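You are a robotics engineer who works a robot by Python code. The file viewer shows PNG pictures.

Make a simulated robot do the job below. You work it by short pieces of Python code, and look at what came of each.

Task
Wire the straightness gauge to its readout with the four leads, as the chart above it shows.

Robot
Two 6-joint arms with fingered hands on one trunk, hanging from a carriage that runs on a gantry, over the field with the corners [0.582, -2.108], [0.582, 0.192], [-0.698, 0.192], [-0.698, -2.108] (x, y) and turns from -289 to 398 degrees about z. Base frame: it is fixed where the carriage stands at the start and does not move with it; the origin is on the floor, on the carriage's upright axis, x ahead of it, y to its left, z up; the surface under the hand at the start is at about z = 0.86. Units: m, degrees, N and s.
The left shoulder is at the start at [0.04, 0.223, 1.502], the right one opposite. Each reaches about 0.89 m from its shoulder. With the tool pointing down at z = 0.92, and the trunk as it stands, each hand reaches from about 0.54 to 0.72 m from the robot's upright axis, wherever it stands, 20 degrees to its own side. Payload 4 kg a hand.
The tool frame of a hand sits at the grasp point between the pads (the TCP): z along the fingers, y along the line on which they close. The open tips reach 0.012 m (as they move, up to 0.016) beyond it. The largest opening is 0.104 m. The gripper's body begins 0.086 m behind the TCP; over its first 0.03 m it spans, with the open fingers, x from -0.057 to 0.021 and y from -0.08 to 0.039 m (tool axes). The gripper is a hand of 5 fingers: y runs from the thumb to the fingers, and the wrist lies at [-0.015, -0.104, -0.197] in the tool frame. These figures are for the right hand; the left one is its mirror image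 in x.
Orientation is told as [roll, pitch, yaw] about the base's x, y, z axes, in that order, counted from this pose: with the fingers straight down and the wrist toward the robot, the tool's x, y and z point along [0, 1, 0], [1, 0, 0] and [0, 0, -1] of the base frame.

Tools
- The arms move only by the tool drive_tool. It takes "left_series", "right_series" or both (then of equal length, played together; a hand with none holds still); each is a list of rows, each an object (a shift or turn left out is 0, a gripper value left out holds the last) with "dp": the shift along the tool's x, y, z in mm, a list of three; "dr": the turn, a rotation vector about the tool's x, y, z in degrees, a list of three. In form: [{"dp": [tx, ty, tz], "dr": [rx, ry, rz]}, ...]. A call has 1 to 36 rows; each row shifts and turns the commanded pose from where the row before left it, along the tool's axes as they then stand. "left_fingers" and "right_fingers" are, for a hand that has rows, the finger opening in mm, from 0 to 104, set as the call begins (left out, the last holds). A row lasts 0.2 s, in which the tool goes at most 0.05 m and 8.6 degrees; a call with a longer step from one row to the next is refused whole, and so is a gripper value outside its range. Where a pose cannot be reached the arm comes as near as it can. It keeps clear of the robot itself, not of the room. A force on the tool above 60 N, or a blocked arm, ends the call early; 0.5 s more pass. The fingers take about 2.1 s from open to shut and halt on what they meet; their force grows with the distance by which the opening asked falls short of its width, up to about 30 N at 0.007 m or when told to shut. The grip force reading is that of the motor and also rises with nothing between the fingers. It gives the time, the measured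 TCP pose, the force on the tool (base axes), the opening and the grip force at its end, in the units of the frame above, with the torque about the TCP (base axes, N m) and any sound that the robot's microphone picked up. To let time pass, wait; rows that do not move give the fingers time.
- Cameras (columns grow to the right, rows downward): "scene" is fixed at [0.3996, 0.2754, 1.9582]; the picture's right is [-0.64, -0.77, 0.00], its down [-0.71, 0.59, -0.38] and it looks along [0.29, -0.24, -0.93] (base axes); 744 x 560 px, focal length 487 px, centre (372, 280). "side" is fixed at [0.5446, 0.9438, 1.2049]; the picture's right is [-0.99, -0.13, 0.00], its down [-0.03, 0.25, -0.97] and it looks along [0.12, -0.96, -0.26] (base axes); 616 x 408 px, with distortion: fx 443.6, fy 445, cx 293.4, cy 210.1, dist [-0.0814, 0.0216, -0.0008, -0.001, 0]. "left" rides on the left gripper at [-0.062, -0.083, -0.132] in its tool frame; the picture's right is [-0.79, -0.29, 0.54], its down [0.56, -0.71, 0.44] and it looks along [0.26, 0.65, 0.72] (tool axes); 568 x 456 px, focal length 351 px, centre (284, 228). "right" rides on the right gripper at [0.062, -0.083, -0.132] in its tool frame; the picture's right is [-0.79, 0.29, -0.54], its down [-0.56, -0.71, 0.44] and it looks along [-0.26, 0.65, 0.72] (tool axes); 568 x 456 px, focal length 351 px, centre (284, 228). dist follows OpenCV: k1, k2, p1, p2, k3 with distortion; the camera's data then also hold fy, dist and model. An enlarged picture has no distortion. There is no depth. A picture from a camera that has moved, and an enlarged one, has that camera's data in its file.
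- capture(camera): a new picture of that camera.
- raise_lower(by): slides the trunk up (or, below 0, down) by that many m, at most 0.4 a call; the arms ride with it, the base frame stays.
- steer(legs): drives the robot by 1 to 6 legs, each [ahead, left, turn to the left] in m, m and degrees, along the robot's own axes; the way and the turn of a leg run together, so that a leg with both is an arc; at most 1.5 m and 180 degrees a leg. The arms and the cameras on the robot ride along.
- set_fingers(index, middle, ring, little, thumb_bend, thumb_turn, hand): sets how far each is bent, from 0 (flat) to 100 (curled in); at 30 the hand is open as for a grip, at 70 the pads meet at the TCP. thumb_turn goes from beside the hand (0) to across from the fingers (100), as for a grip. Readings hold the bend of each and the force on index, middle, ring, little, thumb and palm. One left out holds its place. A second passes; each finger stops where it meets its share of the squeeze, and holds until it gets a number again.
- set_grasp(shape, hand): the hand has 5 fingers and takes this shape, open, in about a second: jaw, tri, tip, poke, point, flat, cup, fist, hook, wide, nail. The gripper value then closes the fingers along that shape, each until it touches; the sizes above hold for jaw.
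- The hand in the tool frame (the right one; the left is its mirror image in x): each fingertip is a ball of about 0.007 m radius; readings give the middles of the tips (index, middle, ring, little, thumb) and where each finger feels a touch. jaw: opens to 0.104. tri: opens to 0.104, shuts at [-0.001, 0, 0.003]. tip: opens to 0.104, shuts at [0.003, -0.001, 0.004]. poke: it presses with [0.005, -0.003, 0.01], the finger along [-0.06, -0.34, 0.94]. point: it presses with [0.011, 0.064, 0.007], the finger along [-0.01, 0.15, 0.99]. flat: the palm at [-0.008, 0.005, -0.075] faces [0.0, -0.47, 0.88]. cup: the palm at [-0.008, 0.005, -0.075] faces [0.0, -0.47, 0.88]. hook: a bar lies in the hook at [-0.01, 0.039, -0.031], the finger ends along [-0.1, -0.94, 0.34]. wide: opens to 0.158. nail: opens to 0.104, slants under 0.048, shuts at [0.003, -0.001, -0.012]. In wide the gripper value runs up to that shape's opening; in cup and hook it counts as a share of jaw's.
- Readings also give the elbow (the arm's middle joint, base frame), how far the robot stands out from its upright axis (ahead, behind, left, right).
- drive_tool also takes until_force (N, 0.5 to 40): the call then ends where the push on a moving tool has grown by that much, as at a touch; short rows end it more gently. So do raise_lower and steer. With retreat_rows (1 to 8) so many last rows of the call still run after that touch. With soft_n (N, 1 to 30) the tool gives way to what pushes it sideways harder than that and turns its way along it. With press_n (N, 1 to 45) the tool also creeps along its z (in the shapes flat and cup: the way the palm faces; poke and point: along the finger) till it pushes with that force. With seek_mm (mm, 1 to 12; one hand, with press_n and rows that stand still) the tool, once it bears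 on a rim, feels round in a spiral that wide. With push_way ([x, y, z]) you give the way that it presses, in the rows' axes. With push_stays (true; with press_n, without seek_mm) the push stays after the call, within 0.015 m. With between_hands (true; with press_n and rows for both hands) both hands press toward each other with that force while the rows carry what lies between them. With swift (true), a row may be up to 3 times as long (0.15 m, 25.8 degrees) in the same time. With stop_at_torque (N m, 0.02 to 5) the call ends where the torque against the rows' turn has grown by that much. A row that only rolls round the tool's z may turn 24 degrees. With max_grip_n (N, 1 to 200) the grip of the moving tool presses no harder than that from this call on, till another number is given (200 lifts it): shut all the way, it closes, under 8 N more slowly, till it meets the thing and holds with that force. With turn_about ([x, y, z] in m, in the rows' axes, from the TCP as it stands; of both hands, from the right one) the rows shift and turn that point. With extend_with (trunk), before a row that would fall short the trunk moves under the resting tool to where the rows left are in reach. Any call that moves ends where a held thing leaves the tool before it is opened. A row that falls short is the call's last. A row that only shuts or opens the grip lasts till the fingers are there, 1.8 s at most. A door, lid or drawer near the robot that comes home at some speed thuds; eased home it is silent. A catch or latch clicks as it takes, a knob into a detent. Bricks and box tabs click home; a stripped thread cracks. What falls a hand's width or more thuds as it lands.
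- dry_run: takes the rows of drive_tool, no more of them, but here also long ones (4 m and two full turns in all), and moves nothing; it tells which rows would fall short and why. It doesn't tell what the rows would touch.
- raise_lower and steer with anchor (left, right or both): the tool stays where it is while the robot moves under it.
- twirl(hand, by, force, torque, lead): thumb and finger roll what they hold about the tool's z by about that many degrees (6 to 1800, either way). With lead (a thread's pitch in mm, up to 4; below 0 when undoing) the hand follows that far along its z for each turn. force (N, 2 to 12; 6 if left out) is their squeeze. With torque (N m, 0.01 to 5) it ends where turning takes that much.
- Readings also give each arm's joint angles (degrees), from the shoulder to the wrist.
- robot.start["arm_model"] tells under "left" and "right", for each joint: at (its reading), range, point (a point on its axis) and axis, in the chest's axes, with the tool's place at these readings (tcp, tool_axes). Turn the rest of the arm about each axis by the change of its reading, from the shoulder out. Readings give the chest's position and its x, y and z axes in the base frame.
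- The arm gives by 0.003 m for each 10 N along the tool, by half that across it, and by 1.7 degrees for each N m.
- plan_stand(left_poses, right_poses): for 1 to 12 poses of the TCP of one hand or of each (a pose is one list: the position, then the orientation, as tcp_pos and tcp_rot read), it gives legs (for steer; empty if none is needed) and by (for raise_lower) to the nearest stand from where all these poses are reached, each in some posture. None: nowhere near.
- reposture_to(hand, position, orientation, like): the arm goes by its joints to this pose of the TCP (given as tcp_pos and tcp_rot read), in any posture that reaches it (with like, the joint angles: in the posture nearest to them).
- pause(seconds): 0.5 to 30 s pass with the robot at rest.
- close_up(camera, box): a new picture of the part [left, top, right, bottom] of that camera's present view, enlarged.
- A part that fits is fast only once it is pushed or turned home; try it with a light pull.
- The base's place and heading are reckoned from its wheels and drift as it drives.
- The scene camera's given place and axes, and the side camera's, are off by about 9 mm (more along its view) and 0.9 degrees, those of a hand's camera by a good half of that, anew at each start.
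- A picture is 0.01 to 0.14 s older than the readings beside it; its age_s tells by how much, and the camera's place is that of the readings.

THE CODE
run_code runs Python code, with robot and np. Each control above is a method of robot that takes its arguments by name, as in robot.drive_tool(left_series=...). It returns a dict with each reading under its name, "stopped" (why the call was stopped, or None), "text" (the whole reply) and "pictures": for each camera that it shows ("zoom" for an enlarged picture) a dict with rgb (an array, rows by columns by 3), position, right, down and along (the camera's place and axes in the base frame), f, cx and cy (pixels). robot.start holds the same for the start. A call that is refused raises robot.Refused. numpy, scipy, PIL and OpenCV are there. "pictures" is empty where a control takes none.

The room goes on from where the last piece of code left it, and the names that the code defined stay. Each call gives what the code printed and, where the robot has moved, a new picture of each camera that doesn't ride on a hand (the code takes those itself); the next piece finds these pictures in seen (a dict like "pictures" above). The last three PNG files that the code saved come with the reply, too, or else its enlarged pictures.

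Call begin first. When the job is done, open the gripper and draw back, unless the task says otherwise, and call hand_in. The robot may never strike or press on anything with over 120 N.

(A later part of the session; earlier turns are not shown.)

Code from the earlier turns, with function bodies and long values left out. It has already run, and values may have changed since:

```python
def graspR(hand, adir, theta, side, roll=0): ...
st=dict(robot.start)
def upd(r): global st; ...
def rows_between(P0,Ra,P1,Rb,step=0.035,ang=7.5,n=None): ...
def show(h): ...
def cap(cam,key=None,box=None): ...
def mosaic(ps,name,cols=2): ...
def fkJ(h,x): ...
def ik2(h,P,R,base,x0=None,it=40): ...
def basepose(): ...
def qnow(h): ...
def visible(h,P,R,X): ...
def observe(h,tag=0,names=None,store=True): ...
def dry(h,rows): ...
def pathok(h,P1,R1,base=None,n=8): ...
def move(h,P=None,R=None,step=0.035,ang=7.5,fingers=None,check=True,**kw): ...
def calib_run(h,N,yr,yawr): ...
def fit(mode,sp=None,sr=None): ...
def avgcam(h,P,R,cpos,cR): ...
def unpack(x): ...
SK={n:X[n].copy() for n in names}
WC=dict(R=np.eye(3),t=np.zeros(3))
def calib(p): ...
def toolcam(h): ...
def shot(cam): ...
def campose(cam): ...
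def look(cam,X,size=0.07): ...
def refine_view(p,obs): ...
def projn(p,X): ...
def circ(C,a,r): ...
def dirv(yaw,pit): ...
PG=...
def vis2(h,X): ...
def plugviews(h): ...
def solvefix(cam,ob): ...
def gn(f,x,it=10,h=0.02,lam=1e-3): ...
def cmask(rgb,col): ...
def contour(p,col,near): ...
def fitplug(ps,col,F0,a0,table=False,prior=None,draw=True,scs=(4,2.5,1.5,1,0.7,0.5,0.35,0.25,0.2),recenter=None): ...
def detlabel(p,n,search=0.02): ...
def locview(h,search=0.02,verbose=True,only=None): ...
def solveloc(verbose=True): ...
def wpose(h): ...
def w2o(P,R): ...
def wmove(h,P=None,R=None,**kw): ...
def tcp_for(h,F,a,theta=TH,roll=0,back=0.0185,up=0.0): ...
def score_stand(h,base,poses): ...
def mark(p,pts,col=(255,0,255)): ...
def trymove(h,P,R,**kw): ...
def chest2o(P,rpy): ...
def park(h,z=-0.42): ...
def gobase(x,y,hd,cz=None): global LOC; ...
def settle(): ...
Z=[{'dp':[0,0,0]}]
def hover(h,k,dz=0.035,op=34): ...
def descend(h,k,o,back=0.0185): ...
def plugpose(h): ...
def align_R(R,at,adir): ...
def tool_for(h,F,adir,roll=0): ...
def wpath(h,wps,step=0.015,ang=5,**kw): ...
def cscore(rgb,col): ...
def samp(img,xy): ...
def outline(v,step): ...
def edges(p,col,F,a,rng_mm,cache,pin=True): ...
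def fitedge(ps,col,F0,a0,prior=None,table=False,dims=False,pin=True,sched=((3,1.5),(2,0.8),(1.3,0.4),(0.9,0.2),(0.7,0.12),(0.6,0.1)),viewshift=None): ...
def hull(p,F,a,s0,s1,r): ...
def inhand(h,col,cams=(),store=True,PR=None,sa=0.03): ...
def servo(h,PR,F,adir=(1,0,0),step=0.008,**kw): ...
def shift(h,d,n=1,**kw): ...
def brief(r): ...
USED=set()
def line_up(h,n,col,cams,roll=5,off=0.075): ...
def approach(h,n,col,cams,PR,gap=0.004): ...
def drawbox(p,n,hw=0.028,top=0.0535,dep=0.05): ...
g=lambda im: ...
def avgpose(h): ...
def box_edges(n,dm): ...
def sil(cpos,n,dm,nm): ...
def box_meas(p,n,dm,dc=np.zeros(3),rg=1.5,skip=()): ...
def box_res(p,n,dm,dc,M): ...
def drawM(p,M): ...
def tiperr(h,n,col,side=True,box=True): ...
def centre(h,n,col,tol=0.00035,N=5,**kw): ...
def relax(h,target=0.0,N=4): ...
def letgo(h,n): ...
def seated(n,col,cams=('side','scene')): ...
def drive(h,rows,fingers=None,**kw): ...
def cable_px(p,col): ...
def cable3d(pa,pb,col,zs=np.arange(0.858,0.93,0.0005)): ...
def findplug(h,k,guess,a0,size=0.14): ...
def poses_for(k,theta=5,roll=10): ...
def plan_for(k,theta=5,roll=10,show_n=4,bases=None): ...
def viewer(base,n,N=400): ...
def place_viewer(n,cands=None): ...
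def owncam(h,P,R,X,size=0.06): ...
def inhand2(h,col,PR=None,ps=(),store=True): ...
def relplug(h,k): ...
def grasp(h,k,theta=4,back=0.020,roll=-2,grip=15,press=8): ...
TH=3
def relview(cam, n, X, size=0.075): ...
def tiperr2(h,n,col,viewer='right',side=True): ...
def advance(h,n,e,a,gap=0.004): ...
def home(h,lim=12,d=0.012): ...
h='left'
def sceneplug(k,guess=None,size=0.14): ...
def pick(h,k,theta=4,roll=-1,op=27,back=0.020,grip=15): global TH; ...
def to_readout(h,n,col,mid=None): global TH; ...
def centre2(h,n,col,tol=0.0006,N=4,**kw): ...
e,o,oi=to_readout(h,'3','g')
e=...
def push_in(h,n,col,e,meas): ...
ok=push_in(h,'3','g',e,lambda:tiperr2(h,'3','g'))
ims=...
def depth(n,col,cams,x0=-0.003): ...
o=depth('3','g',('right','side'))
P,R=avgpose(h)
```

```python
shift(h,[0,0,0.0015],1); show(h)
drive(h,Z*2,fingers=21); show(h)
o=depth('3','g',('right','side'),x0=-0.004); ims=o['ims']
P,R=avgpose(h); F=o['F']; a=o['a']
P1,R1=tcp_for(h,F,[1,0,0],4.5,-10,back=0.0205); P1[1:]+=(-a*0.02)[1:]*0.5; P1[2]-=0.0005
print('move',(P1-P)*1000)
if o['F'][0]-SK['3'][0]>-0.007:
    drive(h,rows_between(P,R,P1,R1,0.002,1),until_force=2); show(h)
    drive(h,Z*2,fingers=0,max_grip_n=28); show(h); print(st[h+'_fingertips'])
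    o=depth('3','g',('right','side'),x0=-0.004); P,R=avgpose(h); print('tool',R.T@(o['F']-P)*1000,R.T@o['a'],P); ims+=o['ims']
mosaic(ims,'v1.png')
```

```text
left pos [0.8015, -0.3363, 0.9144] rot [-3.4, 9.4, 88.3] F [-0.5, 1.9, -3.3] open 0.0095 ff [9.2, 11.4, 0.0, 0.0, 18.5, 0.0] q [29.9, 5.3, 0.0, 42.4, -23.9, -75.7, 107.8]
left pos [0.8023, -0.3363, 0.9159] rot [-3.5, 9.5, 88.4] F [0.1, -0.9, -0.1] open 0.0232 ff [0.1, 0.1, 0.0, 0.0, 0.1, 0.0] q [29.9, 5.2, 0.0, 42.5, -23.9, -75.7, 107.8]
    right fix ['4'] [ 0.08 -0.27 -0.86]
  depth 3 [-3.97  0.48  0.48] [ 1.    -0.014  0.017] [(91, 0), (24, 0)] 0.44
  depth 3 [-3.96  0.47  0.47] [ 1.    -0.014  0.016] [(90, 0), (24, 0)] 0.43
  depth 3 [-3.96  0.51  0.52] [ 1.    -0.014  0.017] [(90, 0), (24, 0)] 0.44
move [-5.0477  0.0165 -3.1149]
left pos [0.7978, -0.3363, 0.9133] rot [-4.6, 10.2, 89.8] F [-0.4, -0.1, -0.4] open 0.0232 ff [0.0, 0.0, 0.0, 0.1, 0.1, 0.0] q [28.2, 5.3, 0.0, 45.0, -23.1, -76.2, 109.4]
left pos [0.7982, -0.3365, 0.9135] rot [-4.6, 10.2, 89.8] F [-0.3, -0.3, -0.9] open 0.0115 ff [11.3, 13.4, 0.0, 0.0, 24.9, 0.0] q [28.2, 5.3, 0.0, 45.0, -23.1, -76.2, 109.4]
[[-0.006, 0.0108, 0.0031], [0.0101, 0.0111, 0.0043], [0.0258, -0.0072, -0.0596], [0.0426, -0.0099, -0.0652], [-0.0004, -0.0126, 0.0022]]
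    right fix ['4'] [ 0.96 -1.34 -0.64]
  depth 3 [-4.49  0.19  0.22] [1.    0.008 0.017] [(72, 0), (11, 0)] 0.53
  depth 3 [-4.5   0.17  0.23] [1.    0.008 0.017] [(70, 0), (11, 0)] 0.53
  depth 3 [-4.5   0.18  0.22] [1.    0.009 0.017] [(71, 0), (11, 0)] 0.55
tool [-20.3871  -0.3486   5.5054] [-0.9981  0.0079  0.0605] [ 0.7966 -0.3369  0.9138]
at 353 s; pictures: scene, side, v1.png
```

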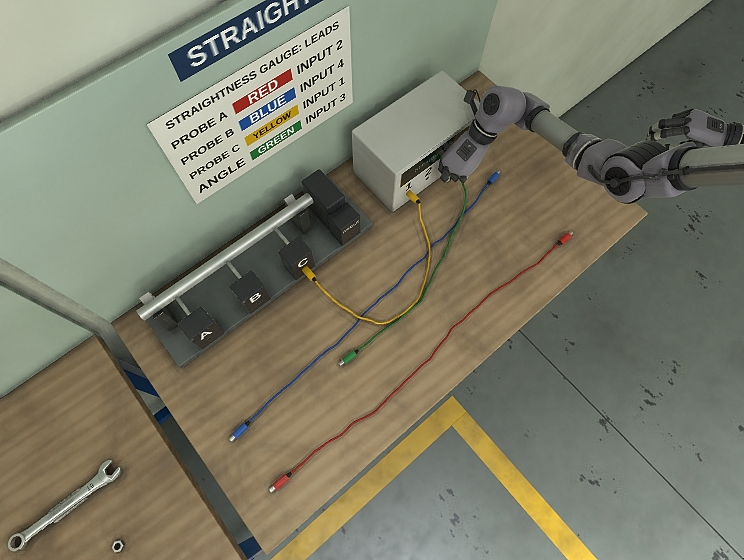

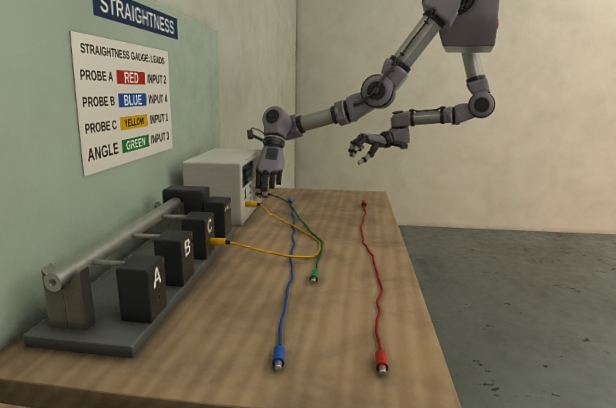

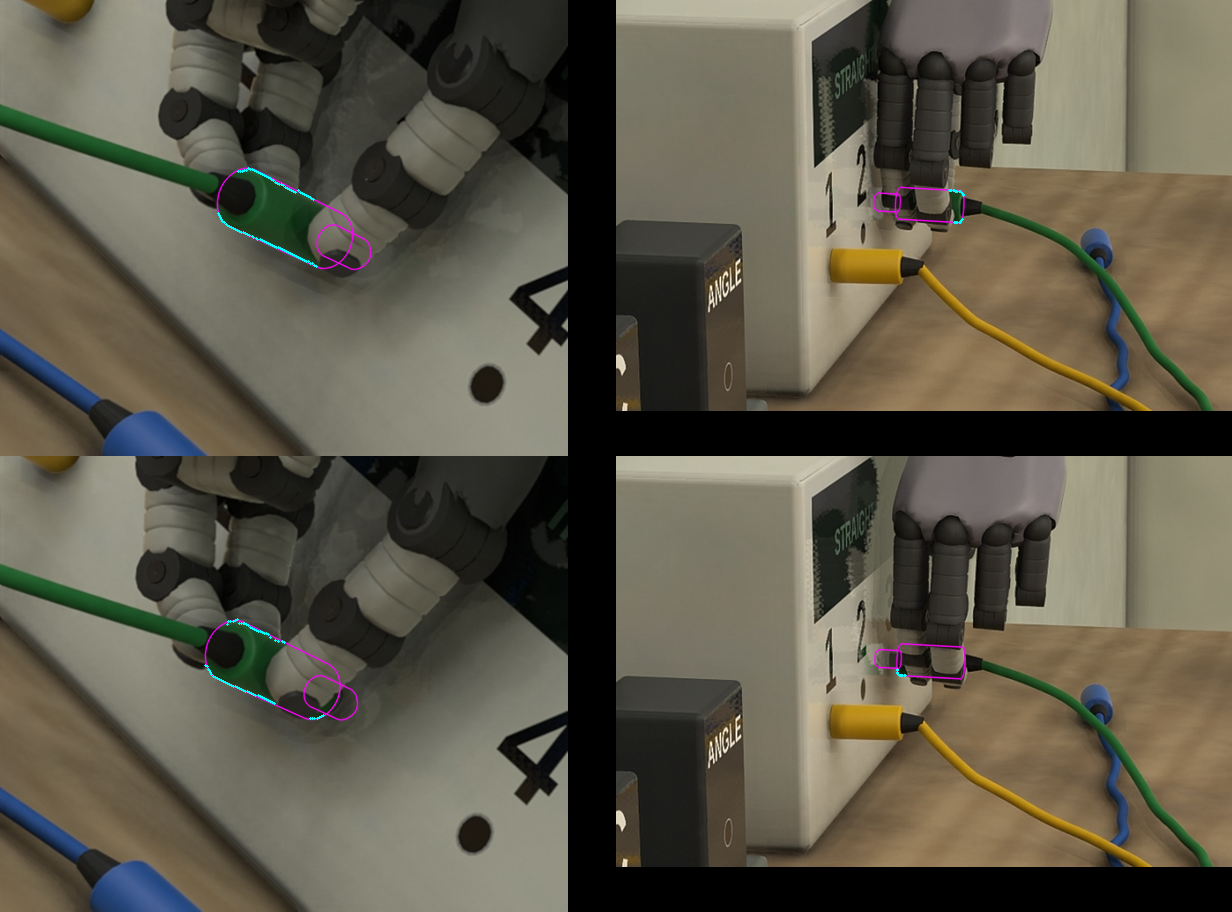

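```python
r=shift(h,[0.015,0,0.0015],15,until_force=22); show(h); print(st[h+'_fingertips']); ok='snap' in r['text']
o=depth('3','g',('right','side'),x0=-0.002); mosaic(o['ims'],'v1.png')
```

```text
left pos [0.8026, -0.3355, 0.9119] rot [-3.6, 10.2, 90.4] F [-18.6, 0.4, 5.8] open 0.0097 ff [12.0, 14.1, 0.0, 0.0, 27.4, 0.0] q [31.4, 5.5, 0.0, 39.7, -23.2, -74.8, 109.8]
[[-0.006, 0.0108, 0.0031], [0.0096, 0.0113, 0.0037], [0.0269, -0.0042, -0.0653], [0.0431, -0.0071, -0.071], [0.0048, -0.0128, 0.0023]]
    right fix ['4'] [ 0.04 -0.28 -1.18]
  depth 3 [-5.31 -0.17 -0.68] [0.999 0.016 0.051] [(71, 0), (0, 0)] 0.23
  depth 3 [-4.71  0.12 -0.69] [0.998 0.004 0.058] [(73, 0), (6, 0)] 0.18
  depth 3 [-4.67  0.09 -0.66] [0.998 0.005 0.057] [(73, 0), (7, 0)] 0.16
at 356 s; pictures: scene, side, v1.png
```

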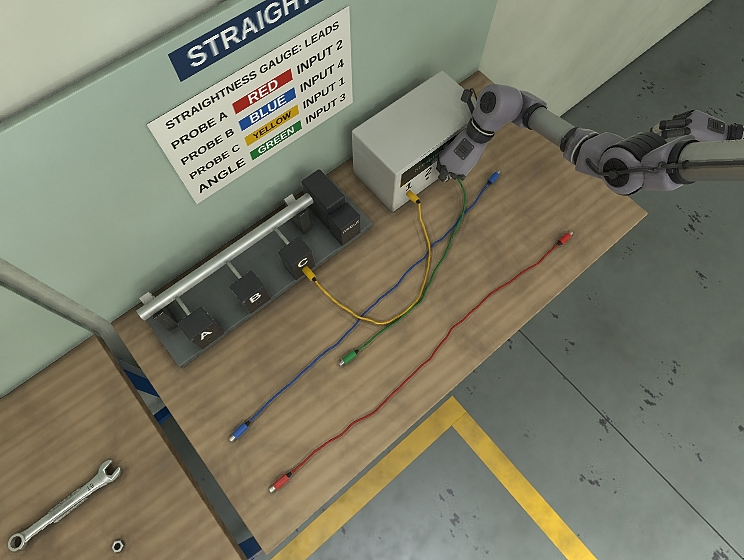

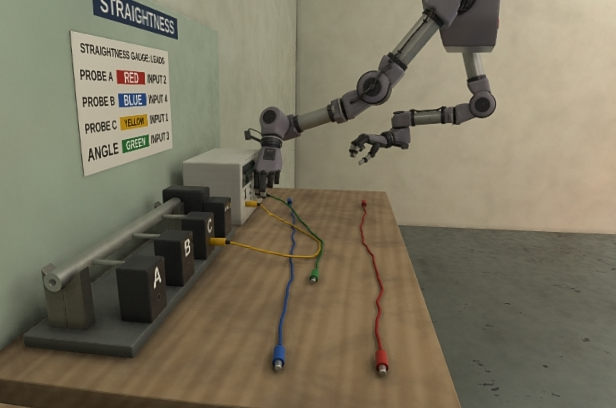

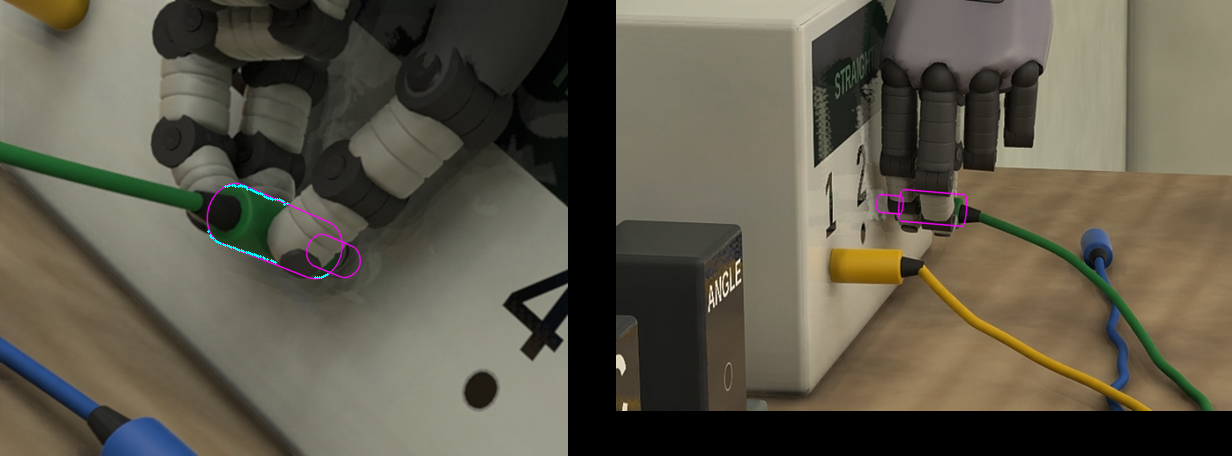

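```python
def meanF(h):
    r=upd(robot.pause(seconds=0.5))
    for l in r['text'].split('\n'):
        if 'heard' in l: print('!!',l)
    return WC['R']@np.array(st[h+'_mean force']),'snap' in r['text']
snap=False
for i in range(5):
    f,s1=meanF(h); snap|=s1; print(f,st[h+'_wrist_torque'],st[h+'_tcp_pos'])
    if snap or (abs(f[2])<1.0 and abs(f[1])<1.2): break
    r=shift(h,[0,float(np.clip(f[1]*0.0004,-0.001,0.001)),float(np.clip(f[2]*0.0004,-0.0015,0.0015))],2); snap|='snap' in r['text']
print(snap); show(h); print(st[h+'_fingertips'])
mosaic([look('right',SK['3']-[0.018,0,0],0.05),look('side',SK['3']-[0.018,0,0],0.05)],'v1.png')
```

```text
[-17.9999   0.5436   4.93  ] [-0.02, 0.06, 0.04] [0.8028, -0.3354, 0.9119]
[-16.0599   0.5332   1.92  ] [0.02, 0.05, 0.0] [0.8028, -0.3353, 0.9123]
[-16.9299   0.3934   2.16  ] [-0.01, 0.05, 0.03] [0.8028, -0.3353, 0.9123]
[-15.8198   0.9732   0.58  ] [-0.01, 0.05, 0.01] [0.8021, -0.3355, 0.9124]
False
left pos [0.8021, -0.3355, 0.9124] rot [-3.6, 10.1, 90.4] F [-15.3, 1.1, 0.1] open 0.0096 ff [11.1, 14.4, 0.0, 0.0, 25.5, 0.0] q [31.3, 5.5, 0.0, 39.9, -23.1, -75.0, 109.7]
[[-0.006, 0.0108, 0.0031], [0.0096, 0.0113, 0.0037], [0.0269, -0.0042, -0.0653], [0.0431, -0.0071, -0.071], [0.0048, -0.0128, 0.0023]]
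at 360 s; pictures: scene, side, v1.png
```

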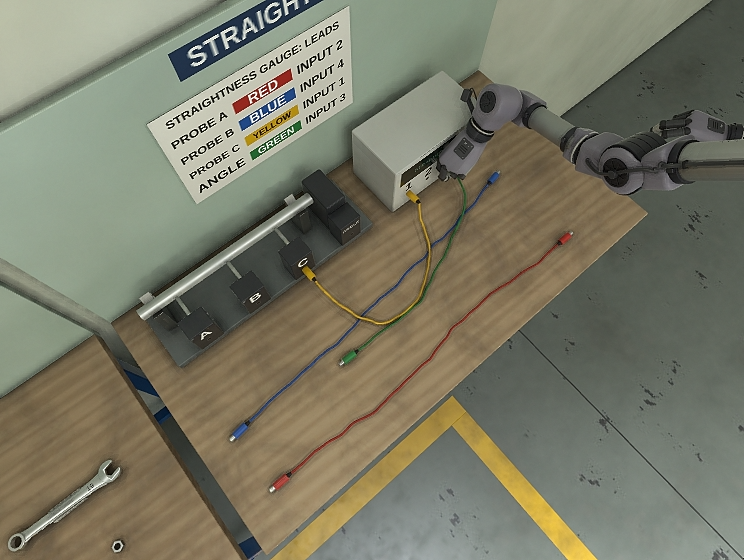

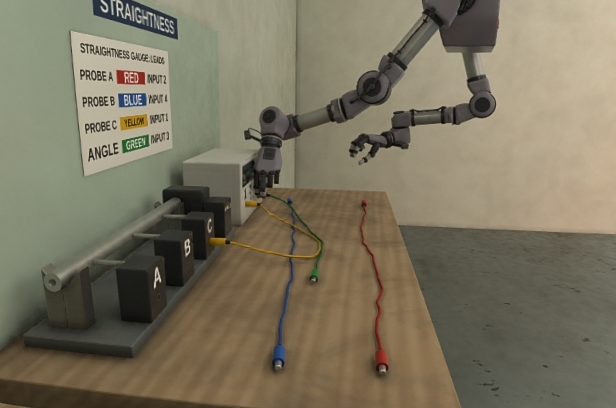

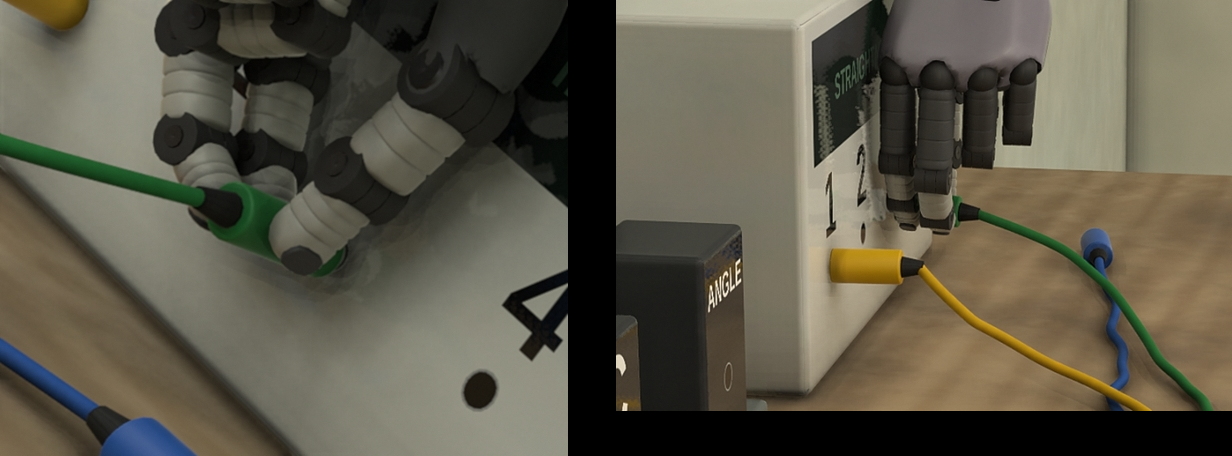

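```python
for i in range(8):
    f,_=meanF(h)
    if np.abs(f).max()<1.2: break
    shift(h,np.clip(f*[0.00045,0.0003,0.0004],-0.003,0.003),2)
print(f); show(h)
drive(h,Z*2,fingers=22); show(h)
o=depth('3','g',('right','side'),x0=-0.003); ims=o['ims']
P,R=avgpose(h); F=SK['3']+[o['F'][0]-SK['3'][0],0,0]
P1,R1=tcp_for(h,F,[1,0,0],9,-10,back=0.0205); P1[2]-=0.0005
print('move',(P1-P)*1000)
drive(h,rows_between(P,R,P1,R1,0.002,1.5),until_force=2); show(h)
drive(h,Z*2,fingers=0,max_grip_n=32); show(h); print(st[h+'_fingertips'],meanF(h))
o=depth('3','g',('right','side'),x0=-0.003); P,R=avgpose(h); print('tool',R.T@(o['F']-P)*1000,R.T@o['a'],P); ims+=o['ims']
mosaic(ims,'v1.png')
```

```text
!! heard: snap
[ 1.5099 -0.4603  0.2   ]
left pos [0.8048, -0.3346, 0.9131] rot [-4.5, 10.2, 89.9] F [1.3, -0.5, 0.1] open 0.0097 ff [10.9, 13.9, 0.1, 0.0, 24.8, 0.0] q [30.3, 5.6, 0.0, 41.6, -23.1, -74.9, 109.7]
left pos [0.8046, -0.3346, 0.913] rot [-4.6, 10.2, 89.8] F [-0.1, 0.4, 0.3] open 0.0226 ff [0.0, 0.0, 0.0, 0.0, 0.1, 0.0] q [30.2, 5.6, 0.0, 41.7, -23.1, -74.8, 109.7]
    right fix ['4'] [ 0.74 -1.08 -0.68]
  depth 3 [-0.76  0.58 -0.07] [ 0.999 -0.03   0.021] [(88, 0), (10, 0)] 0.22
  depth 3 [-0.71  0.65 -0.02] [ 0.999 -0.033  0.022] [(79, 0), (10, 0)] 0.24
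  depth 3 [-0.74  0.63 -0.08] [ 0.999 -0.033  0.02 ] [(83, 0), (10, 0)] 0.26
move [-4.4248 -3.3503 -0.2271]
left pos [0.7999, -0.3378, 0.9132] rot [-8.7, 10.0, 90.4] F [0.6, -0.4, -0.1] open 0.0226 ff [0.1, 0.1, 0.0, 0.1, 0.0, 0.0] q [25.9, 4.9, 0.0, 48.0, -24.8, -74.2, 112.8]
left pos [0.7999, -0.3377, 0.9128] rot [-8.8, 9.9, 90.3] F [0.0, -0.3, 0.1] open 0.0109 ff [14.0, 14.5, 0.0, 0.1, 28.3, 0.1] q [26.0, 4.9, 0.0, 47.9, -24.8, -74.1, 112.9]
[[-0.0079, 0.0138, 0.0038], [0.0102, 0.0138, 0.0044], [0.0265, -0.0073, -0.0622], [0.0421, -0.01, -0.067], [0.0013, -0.0102, 0.0021]] (array([ 0.5   , -0.0901, -0.23  ]), False)
    right fix ['4'] [ 0.58 -0.79 -0.29]
  depth 3 [-0.62  0.33  0.17] [ 1.    -0.008  0.013] [(67, 0), (13, 0)] 0.65
  depth 3 [-0.63  0.31  0.17] [ 1.    -0.007  0.013] [(67, 0), (14, 0)] 0.62
  depth 3 [-0.63  0.33  0.16] [ 1.    -0.007  0.013] [(67, 0), (14, 0)] 0.64
tool [-20.9431   0.3522   6.2361] [-0.9898 -0.0152  0.1415] [ 0.7996 -0.3378  0.913 ]
at 373 s; pictures: scene, side, v1.png
```

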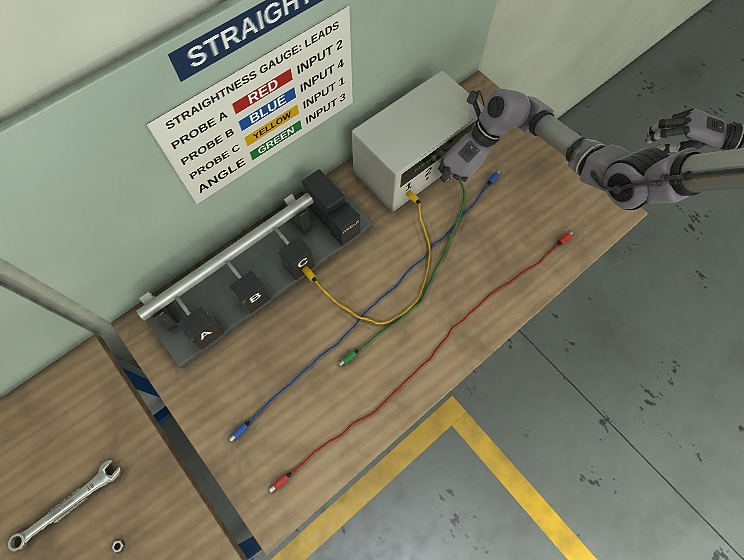

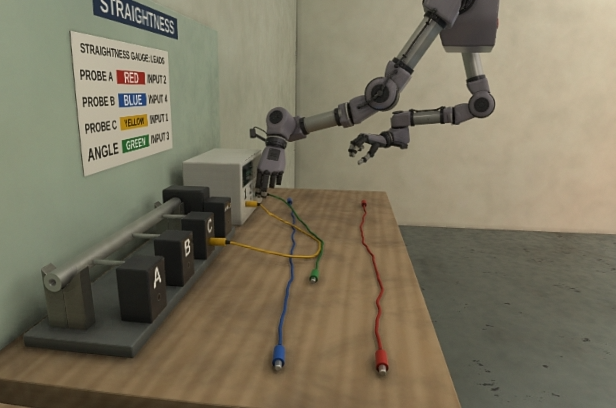

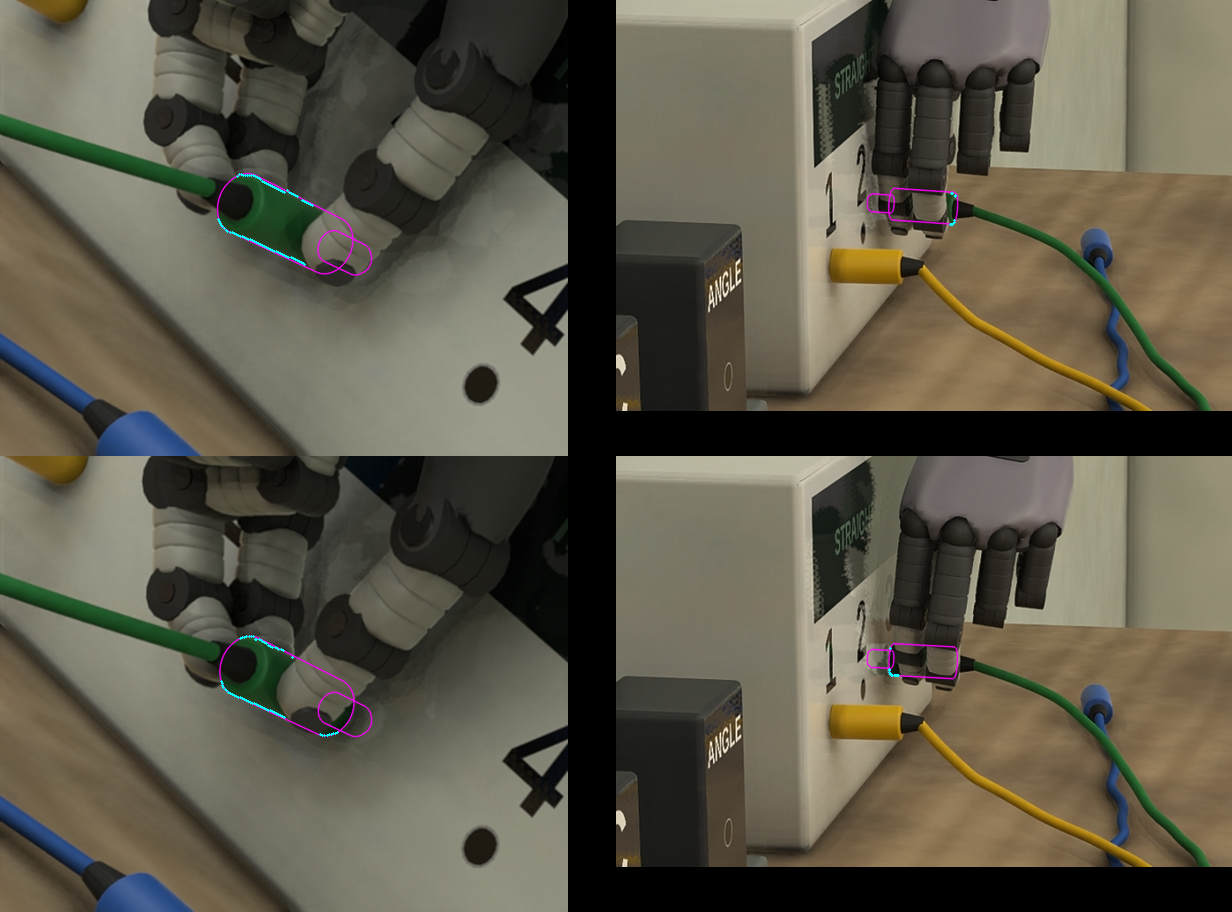

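```python
r=shift(h,[0.007,0,0.002],7,until_force=9); show(h)
for i in range(7):
    f,_=meanF(h)
    if f[0]>2.5: break
    shift(h,[float(np.clip((f[0]-4)*0.0004,-0.003,0)),0,float(np.clip(f[2]*0.0003,-0.001,0.001))],2)
print('pull',f); o=depth('3','g',('right','side'),x0=-0.001)
def letgo(h,n):
    for i in range(3):
        f,_=meanF(h)
        if np.abs(f).max()<1.6: break
        shift(h,np.clip(f*[0.0004,0.0003,0.0003],-0.003,0.003),2)
    drive(h,Z*2,fingers=27); show(h)
    shift(h,[-0.006,0,0.03],4,until_force=5); shift(h,[-0.04,0,0.05],3); USED.add(n)
letgo(h,'3')
o=depth('3','g',('right','side'),x0=-0.001); o1=depth('1','y',('right','side'),x0=-0.001)
mosaic(o['ims'],'v1.png')
```

```text
STOPPED: stopped in row 7 (left hand): the force on the tool changed by as much as was asked; the commanded pose now lies on the row's line, as far along as the tool got
left pos [0.8015, -0.3374, 0.9134] rot [-8.6, 9.8, 90.4] F [-4.2, 0.0, 1.7] open 0.0102 ff [14.0, 14.3, 0.0, 0.0, 28.8, 0.0] q [26.4, 5.0, 0.0, 47.3, -24.8, -74.1, 112.8]
pull [ 3.9798 -1.2008 -0.21  ]
    right fix ['4'] [ 0.5  -0.69 -0.26]
  depth 3 [-0.33  0.06  0.53] [ 1.     0.004 -0.019] [(62, 0), (17, 0)] 0.51
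  depth 3 [-0.33  0.06  0.52] [ 1.     0.004 -0.019] [(62, 0), (18, 0)] 0.5
  depth 3 [-0.32  0.07  0.52] [ 1.     0.004 -0.019] [(64, 0), (17, 0)] 0.48
left pos [0.8007, -0.3381, 0.9146] rot [-8.8, 9.8, 90.4] F [0.8, 0.1, -1.0] open 0.0269 ff [0.0, 0.0, 0.0, 0.1, 0.0, 0.0] q [26.0, 4.8, 0.0, 48.1, -24.8, -74.3, 112.8]
    right fix ['3'] [-0.06 -0.15 -1.29]
  depth 3 [-0.24  0.13  0.06] [1.    0.008 0.001] [(121, 0), (122, 0)] 0.49
  depth 3 [-0.22  0.19  0.07] [1.    0.01  0.001] [(121, 0), (122, 0)] 0.5
  depth 3 [-0.22  0.16  0.05] [1.    0.009 0.   ] [(121, 0), (122, 0)] 0.51
    right fix ['1'] [-0.11 -0.08 -1.39]
  depth 1 [ 0.17 -0.2   0.2 ] [ 1.     0.012 -0.009] [(131, 0), (124, 0)] 0.54
  depth 1 [ 0.15 -0.21  0.22] [ 1.     0.013 -0.008] [(130, 0), (124, 0)] 0.54
  depth 1 [ 0.16 -0.18  0.21] [ 1.     0.012 -0.009] [(130, 0), (124, 0)] 0.55
at 385 s; pictures: scene, side, v1.png
```

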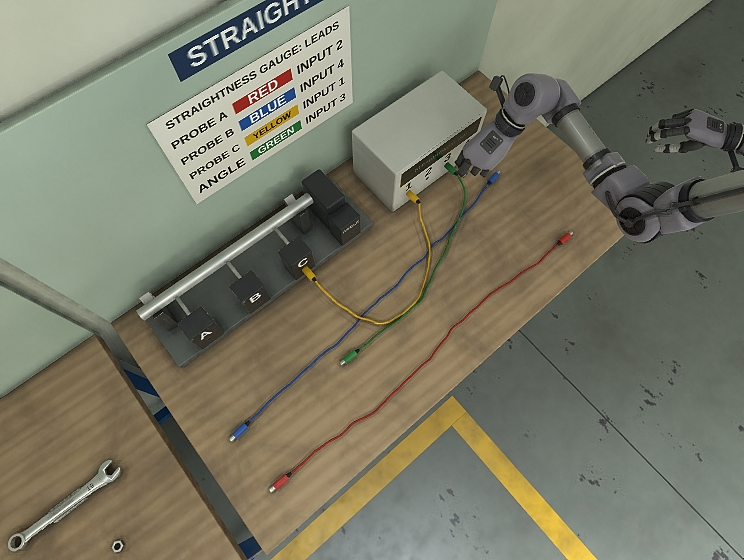

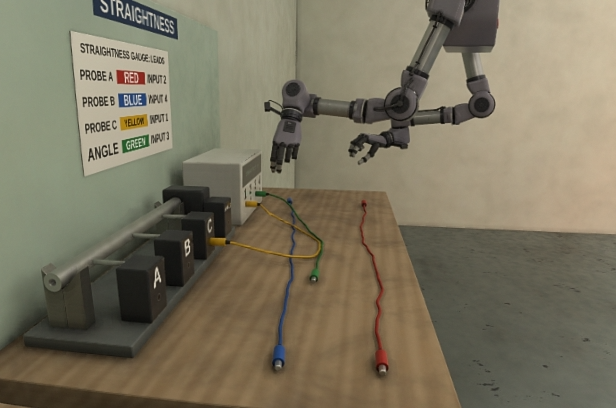

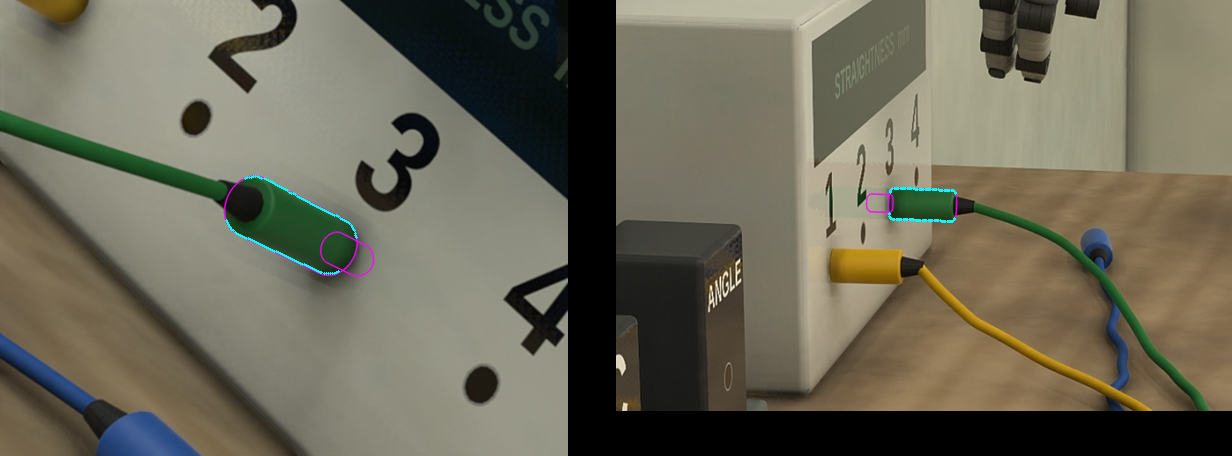

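```python
wmove(h,[0.68,-0.30,1.03],graspR(h,[0.5,-0.85,0],1,1,5))
ims=findplug(h,'bR',PG['bR'][0]-PG['bR'][1]*0.016,PG['bR'][1])
res=plan_for('bR',4,10,show_n=8)
mosaic(ims,'v1.png')
```

```text
found bR [ 0.7167 -0.403   0.868 ] [-0.143  -0.9897  0.    ] 0.32 [(17, 11)]
bR 10 (21.4, (0.15, -0.7, 1.5, -20), [[-5.0, 27.0, 74.0, 31.0, -31.0, 4.0], [31.0, 14.0, 38.0, -16.0, -73.0, 109.0]])
bR 10 (20.7, (0.15, -0.62, 1.5, -20), [[-3.0, 18.0, 76.0, 16.0, -35.0, 10.0], [34.0, 7.0, 36.0, -22.0, -75.0, 114.0]])
bR 10 (20.7, (0.2, -0.7, 1.5, -10), [[-2.0, 19.0, 77.0, 27.0, -37.0, -6.0], [29.0, 4.0, 43.0, -24.0, -75.0, 106.0]])
bR 10 (19.7, (0.25, -0.7, 1.5, -10), [[-11.0, 20.0, 86.0, 25.0, -36.0, -1.0], [18.0, 4.0, 61.0, -24.0, -81.0, 105.0]])
bR 10 (19.3, (0.25, -0.7, 1.54, -10), [[-8.0, 17.0, 76.0, 28.0, -31.0, -8.0], [21.0, 4.0, 49.0, -25.0, -73.0, 108.0]])
bR 10 (19.0, (0.2, -0.7, 1.5, -20), [[-15.0, 28.0, 82.0, 25.0, -29.0, 12.0], [18.0, 14.0, 58.0, -13.0, -81.0, 109.0]])
bR 10 (18.1, (0.2, -0.62, 1.54, -20), [[-8.0, 15.0, 75.0, 13.0, -28.0, 11.0], [24.0, 6.0, 44.0, -23.0, -74.0, 116.0]])
bR 10 (17.7, (0.2, -0.7, 1.46, -10), [[-5.0, 21.0, 87.0, 25.0, -43.0, -0.0], [27.0, 5.0, 55.0, -23.0, -83.0, 103.0]])
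at 387 s; pictures: scene, side, v1.png
```

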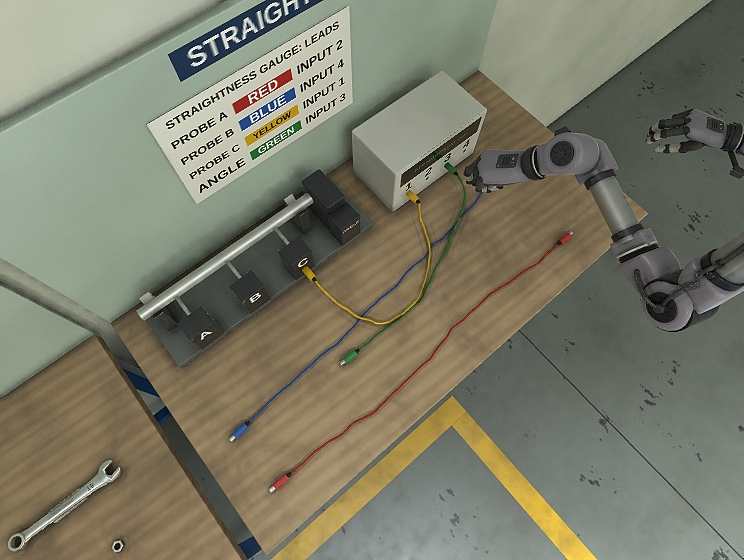

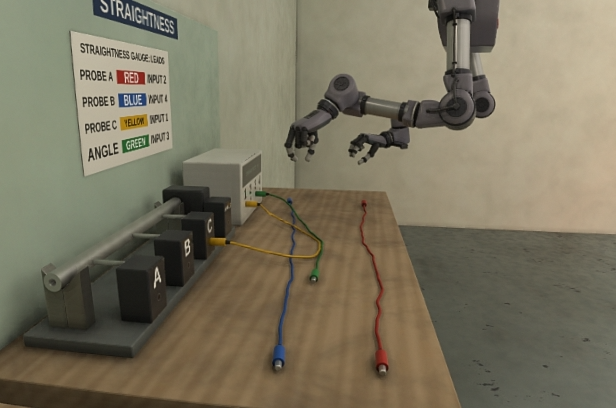

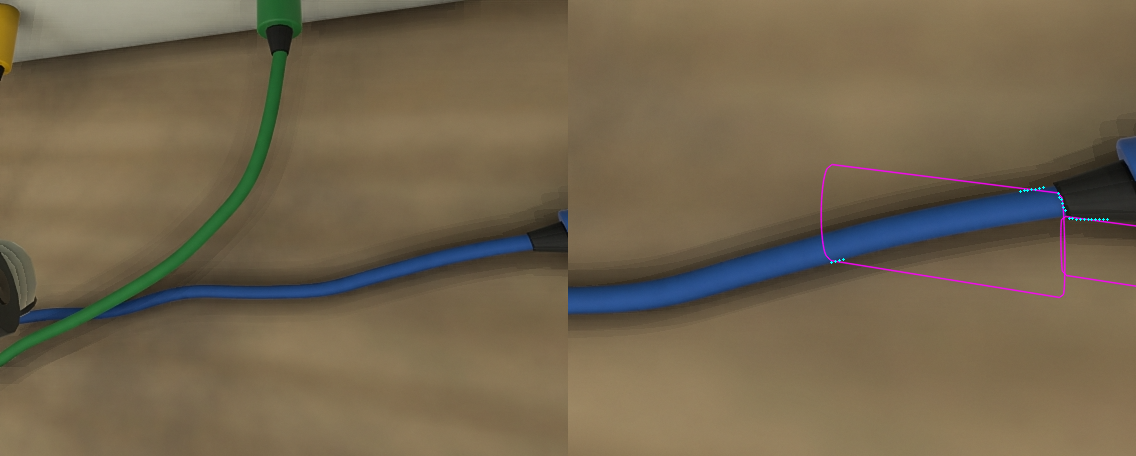

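```python
PG['bR']=(np.array([0.728,-0.443,0.868]),np.array([0.11,-0.994,0]))
gobase(0.17,-0.65,-18,1.50)
place_viewer('4')
if locview('right',search=0.02): solveloc()
for P,R in [([0.67,-0.36,1.01],graspR(h,[0.3,-0.9,0],1,1)),([0.70,-0.41,0.98],graspR(h,[0.1,-1,0],1,1))]:
    if trymove(h,P,R):
        settle()
        if locview(h,search=0.015): solveloc()
ims=findplug(h,'bR',PG['bR'][0]-PG['bR'][1]*0.016,PG['bR'][1])
mosaic(ims+[cap('right')],'v1.png',3)
```

```text
clock: 389.0
base [0.1746, -0.6514, -17.9] [0.1725, -0.6468, 1.5018]
viewer cam [ 0.3522 -0.8241  0.9808] tcp [ 0.5141 -0.8089  0.9527] [-18.467  -41.3639  42.5776]
right pos [0.5139, -0.81, 0.9529] rot [-18.3, -41.6, 42.4] F [-0.2, -0.5, 0.1] open 0.0299 ff [0.0, 0.1, 0.0, 0.1, 0.0, 0.1] q [-21.4, -4.2, 0.0, 101.8, 81.8, -45.7, -107.8]
loc right {'1l': [1.8, 0.7], '2l': [1.6, 0.7], '2': [1.9, 0.9], '3l': [1.5, 0.7], '4l': [1.4, 0.7], '4': [1.7, 0.9]}
base err mm [-3.6814 -0.2199] deg -0.3008995083910229 res 0.7 last view [-0.02 -0.   -0.29]
loc left {'3l': [-1.9, -2.8], '4l': [-2.6, -3.2], '4': [-2.5, -3.7]}
base err mm [ 0.0666 -0.5029] deg -0.03477408890687517 res 0.76 last view [0.12 0.28 0.37]
loc left {}
found bR [ 0.7315 -0.445   0.868 ] [ 0.1859 -0.9826  0.    ] 0.98 [(123, 51)]
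at 393 s; pictures: scene, side, v1.png
```

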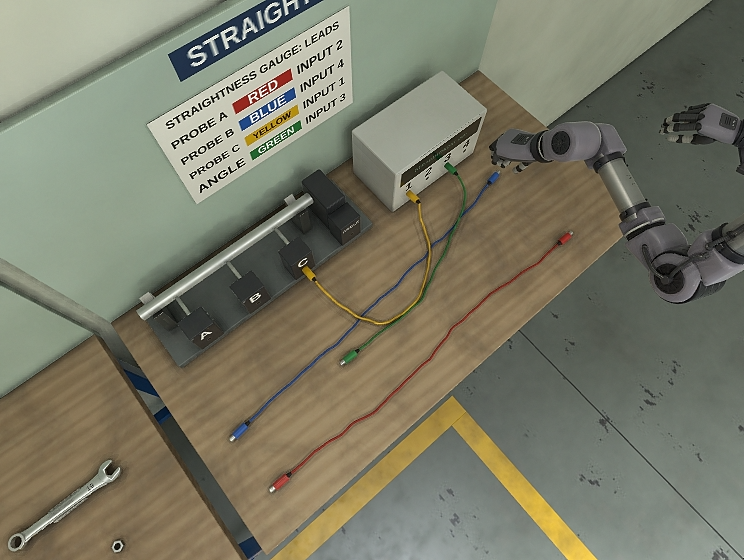

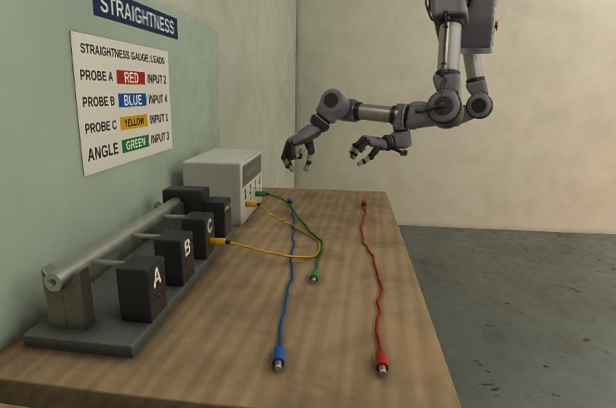

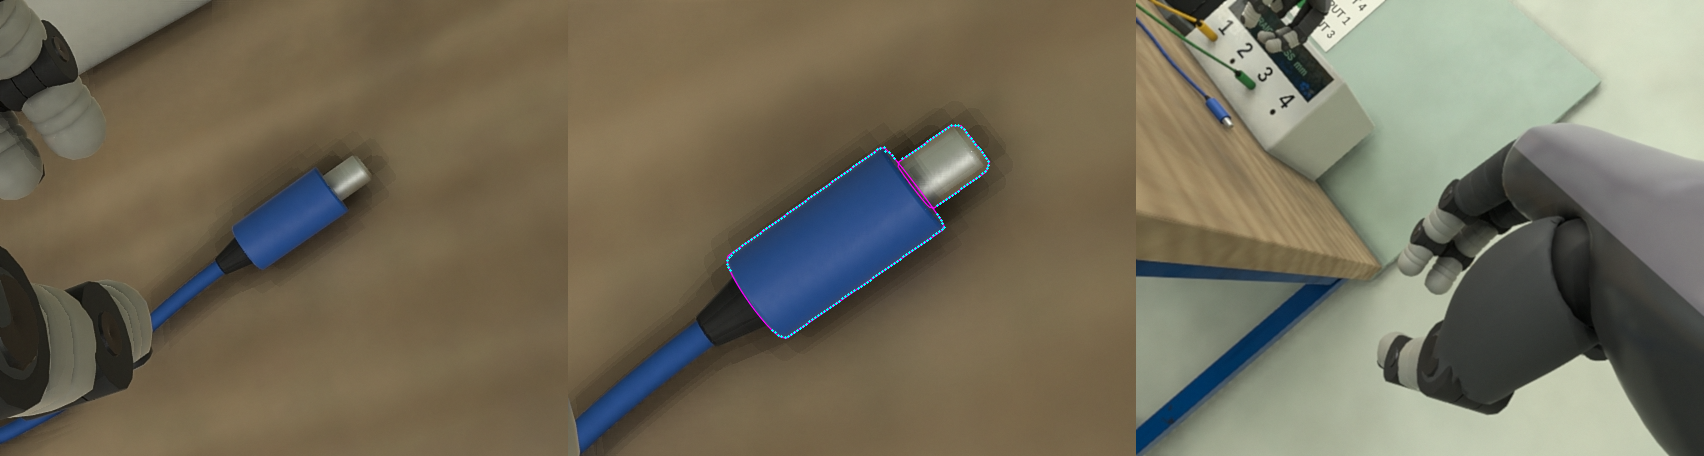

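```python
og=pick(h,'bR')
e,o,oi=to_readout(h,'4','b'); ims=oi['ims']+o['ims']
if np.linalg.norm(oi['F']+oi['a']*0.012-SK['4']-e)<0.003:
    advance(h,'4',e,(o['a']+oi['a'])/2,gap=0.005); e,o=centre2(h,'4','b'); ims+=o['ims']
mosaic(ims,'v1.png',3)
```

```text
rel err [  1.4  -1.7 -23.2] 0.2 0.87
  rel err [-1.9  0.8 -0.1] 0.3 0.83
  rel err [ 0.4 -0.3 -0.4] 0.3 0.9
STOPPED: stopped in row 6 (left hand): the force on the tool changed by as much as was asked; the commanded pose now lies on the row's line, as far along as the tool got
left pos [0.7294, -0.4241, 0.8715] rot [-4.2, -1.2, 10.9] F [-0.5, -0.6, -0.4] open 0.0269 ff [0.0, 0.0, 0.1, 0.0, 0.3, 0.0] q [-1.6, 9.5, 0.0, 75.0, -10.7, -38.9, 39.6]
left pos [0.7278, -0.4249, 0.8739] rot [-4.1, -1.3, 10.8] F [0.7, -0.6, 1.2] open 0.0091 ff [2.9, 2.1, 0.0, 0.0, 4.8, 0.0] q [-1.7, 9.5, 0.0, 75.3, -10.7, -39.1, 39.5]
[[-0.0069, 0.0119, 0.0045], [0.0106, 0.0117, 0.0032], [0.0262, -0.0062, -0.0614], [0.042, -0.009, -0.0674], [0.0001, -0.0136, 0.0026]]
left pos [0.7282, -0.425, 0.8732] rot [-4.2, -1.4, 10.8] F [-1.8, -0.5, 6.9] open 0.0097 ff [3.5, 2.3, 0.0, 0.0, 7.4, 0.0] q [-1.6, 9.5, 0.0, 74.9, -10.8, -38.7, 39.7]
left pos [0.728, -0.425, 0.8729] rot [-4.1, -1.4, 10.8] F [-1.7, -0.1, 6.1] open 0.0101 ff [8.4, 6.6, 0.0, 0.0, 16.7, 0.0] q [-1.6, 9.5, 0.0, 74.9, -10.9, -38.6, 39.7]
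[[-0.0058, 0.0105, 0.0041], [0.0098, 0.0119, 0.0037], [0.0269, -0.0043, -0.0652], [0.0435, -0.0071, -0.0698], [0.0006, -0.0144, 0.0025]]
inhand [-20.7  -1.4   5.3] [-0.998  0.007  0.068] 0.84 [(87, 35)] axis beyond tips [0.2, -0.5, 1.3] middle from front 30.5
left pos [0.7271, -0.4238, 0.8778] rot [-4.2, -1.2, 10.9] F [-0.1, -0.1, 0.2] open 0.0101 ff [8.1, 6.2, 0.0, 0.1, 14.4, 0.0] q [-2.1, 9.6, 0.0, 76.5, -10.5, -40.0, 39.4]
inhand [-20.7  -0.9   6.1] [-0.998  0.014  0.063] 0.85 [(88, 33)] axis beyond tips [1.2, 0.5, 2.2] middle from front 30.5
left pos [0.7259, -0.4013, 0.9148] rot [-3.6, 9.8, 89.2] F [0.5, 0.4, -0.8] open 0.01 ff [7.9, 6.2, 0.0, 0.0, 14.2, 0.0] q [12.7, 6.1, 0.0, 68.4, -21.1, -86.2, 109.2]
loc left {'3l': [0.6, -1.1], '4l': [-0.3, -1.4], '4': [0.2, -3.0]}
base err mm [ 0.8515 -0.7176] deg 0.039447548321030514 res 0.83 last view [ 0.21  0.5  -0.46]
inhand [-20.2  -0.3   7.3] [-0.998  0.007  0.064] 0.95 [(88, 30)] axis beyond tips [2.4, 1.7, 2.7] middle from front 30.0
own tip [-62.538    0.5544  -1.1479] [ 1.     -0.006  -0.0039]
    right fix ['4'] [ 0.22 -0.23  0.08]
  odo [-62.78   0.08  -0.67] -> tip [-62.12   0.42  -0.49] a [ 1.    -0.004 -0.003] [ 1.    -0.006 -0.004] [(89, 31), (16, 31)] 0.84
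left pos [0.7833, -0.4023, 0.9151] rot [-3.9, 10.1, 89.6] F [-0.5, 0.6, -0.7] open 0.01 ff [8.0, 6.2, 0.1, 0.0, 14.1, 0.0] q [24.1, 7.0, 0.0, 51.7, -20.8, -80.4, 110.2]
    right no label
  odo [-5.2  -0.86 -0.3 ] -> tip [-5.49 -0.93 -0.01] a [1.    0.001 0.004] [1.    0.002 0.002] [(83, 28), (4, 46)] 0.68
    right no label
  odo [-4.72 -0.39 -0.72] -> tip [-5.28  0.22 -0.07] a [1.    0.001 0.004] [1.    0.001 0.001] [(85, 28), (3, 46)] 0.75
at 414 s; pictures: scene, side, v1.png
```

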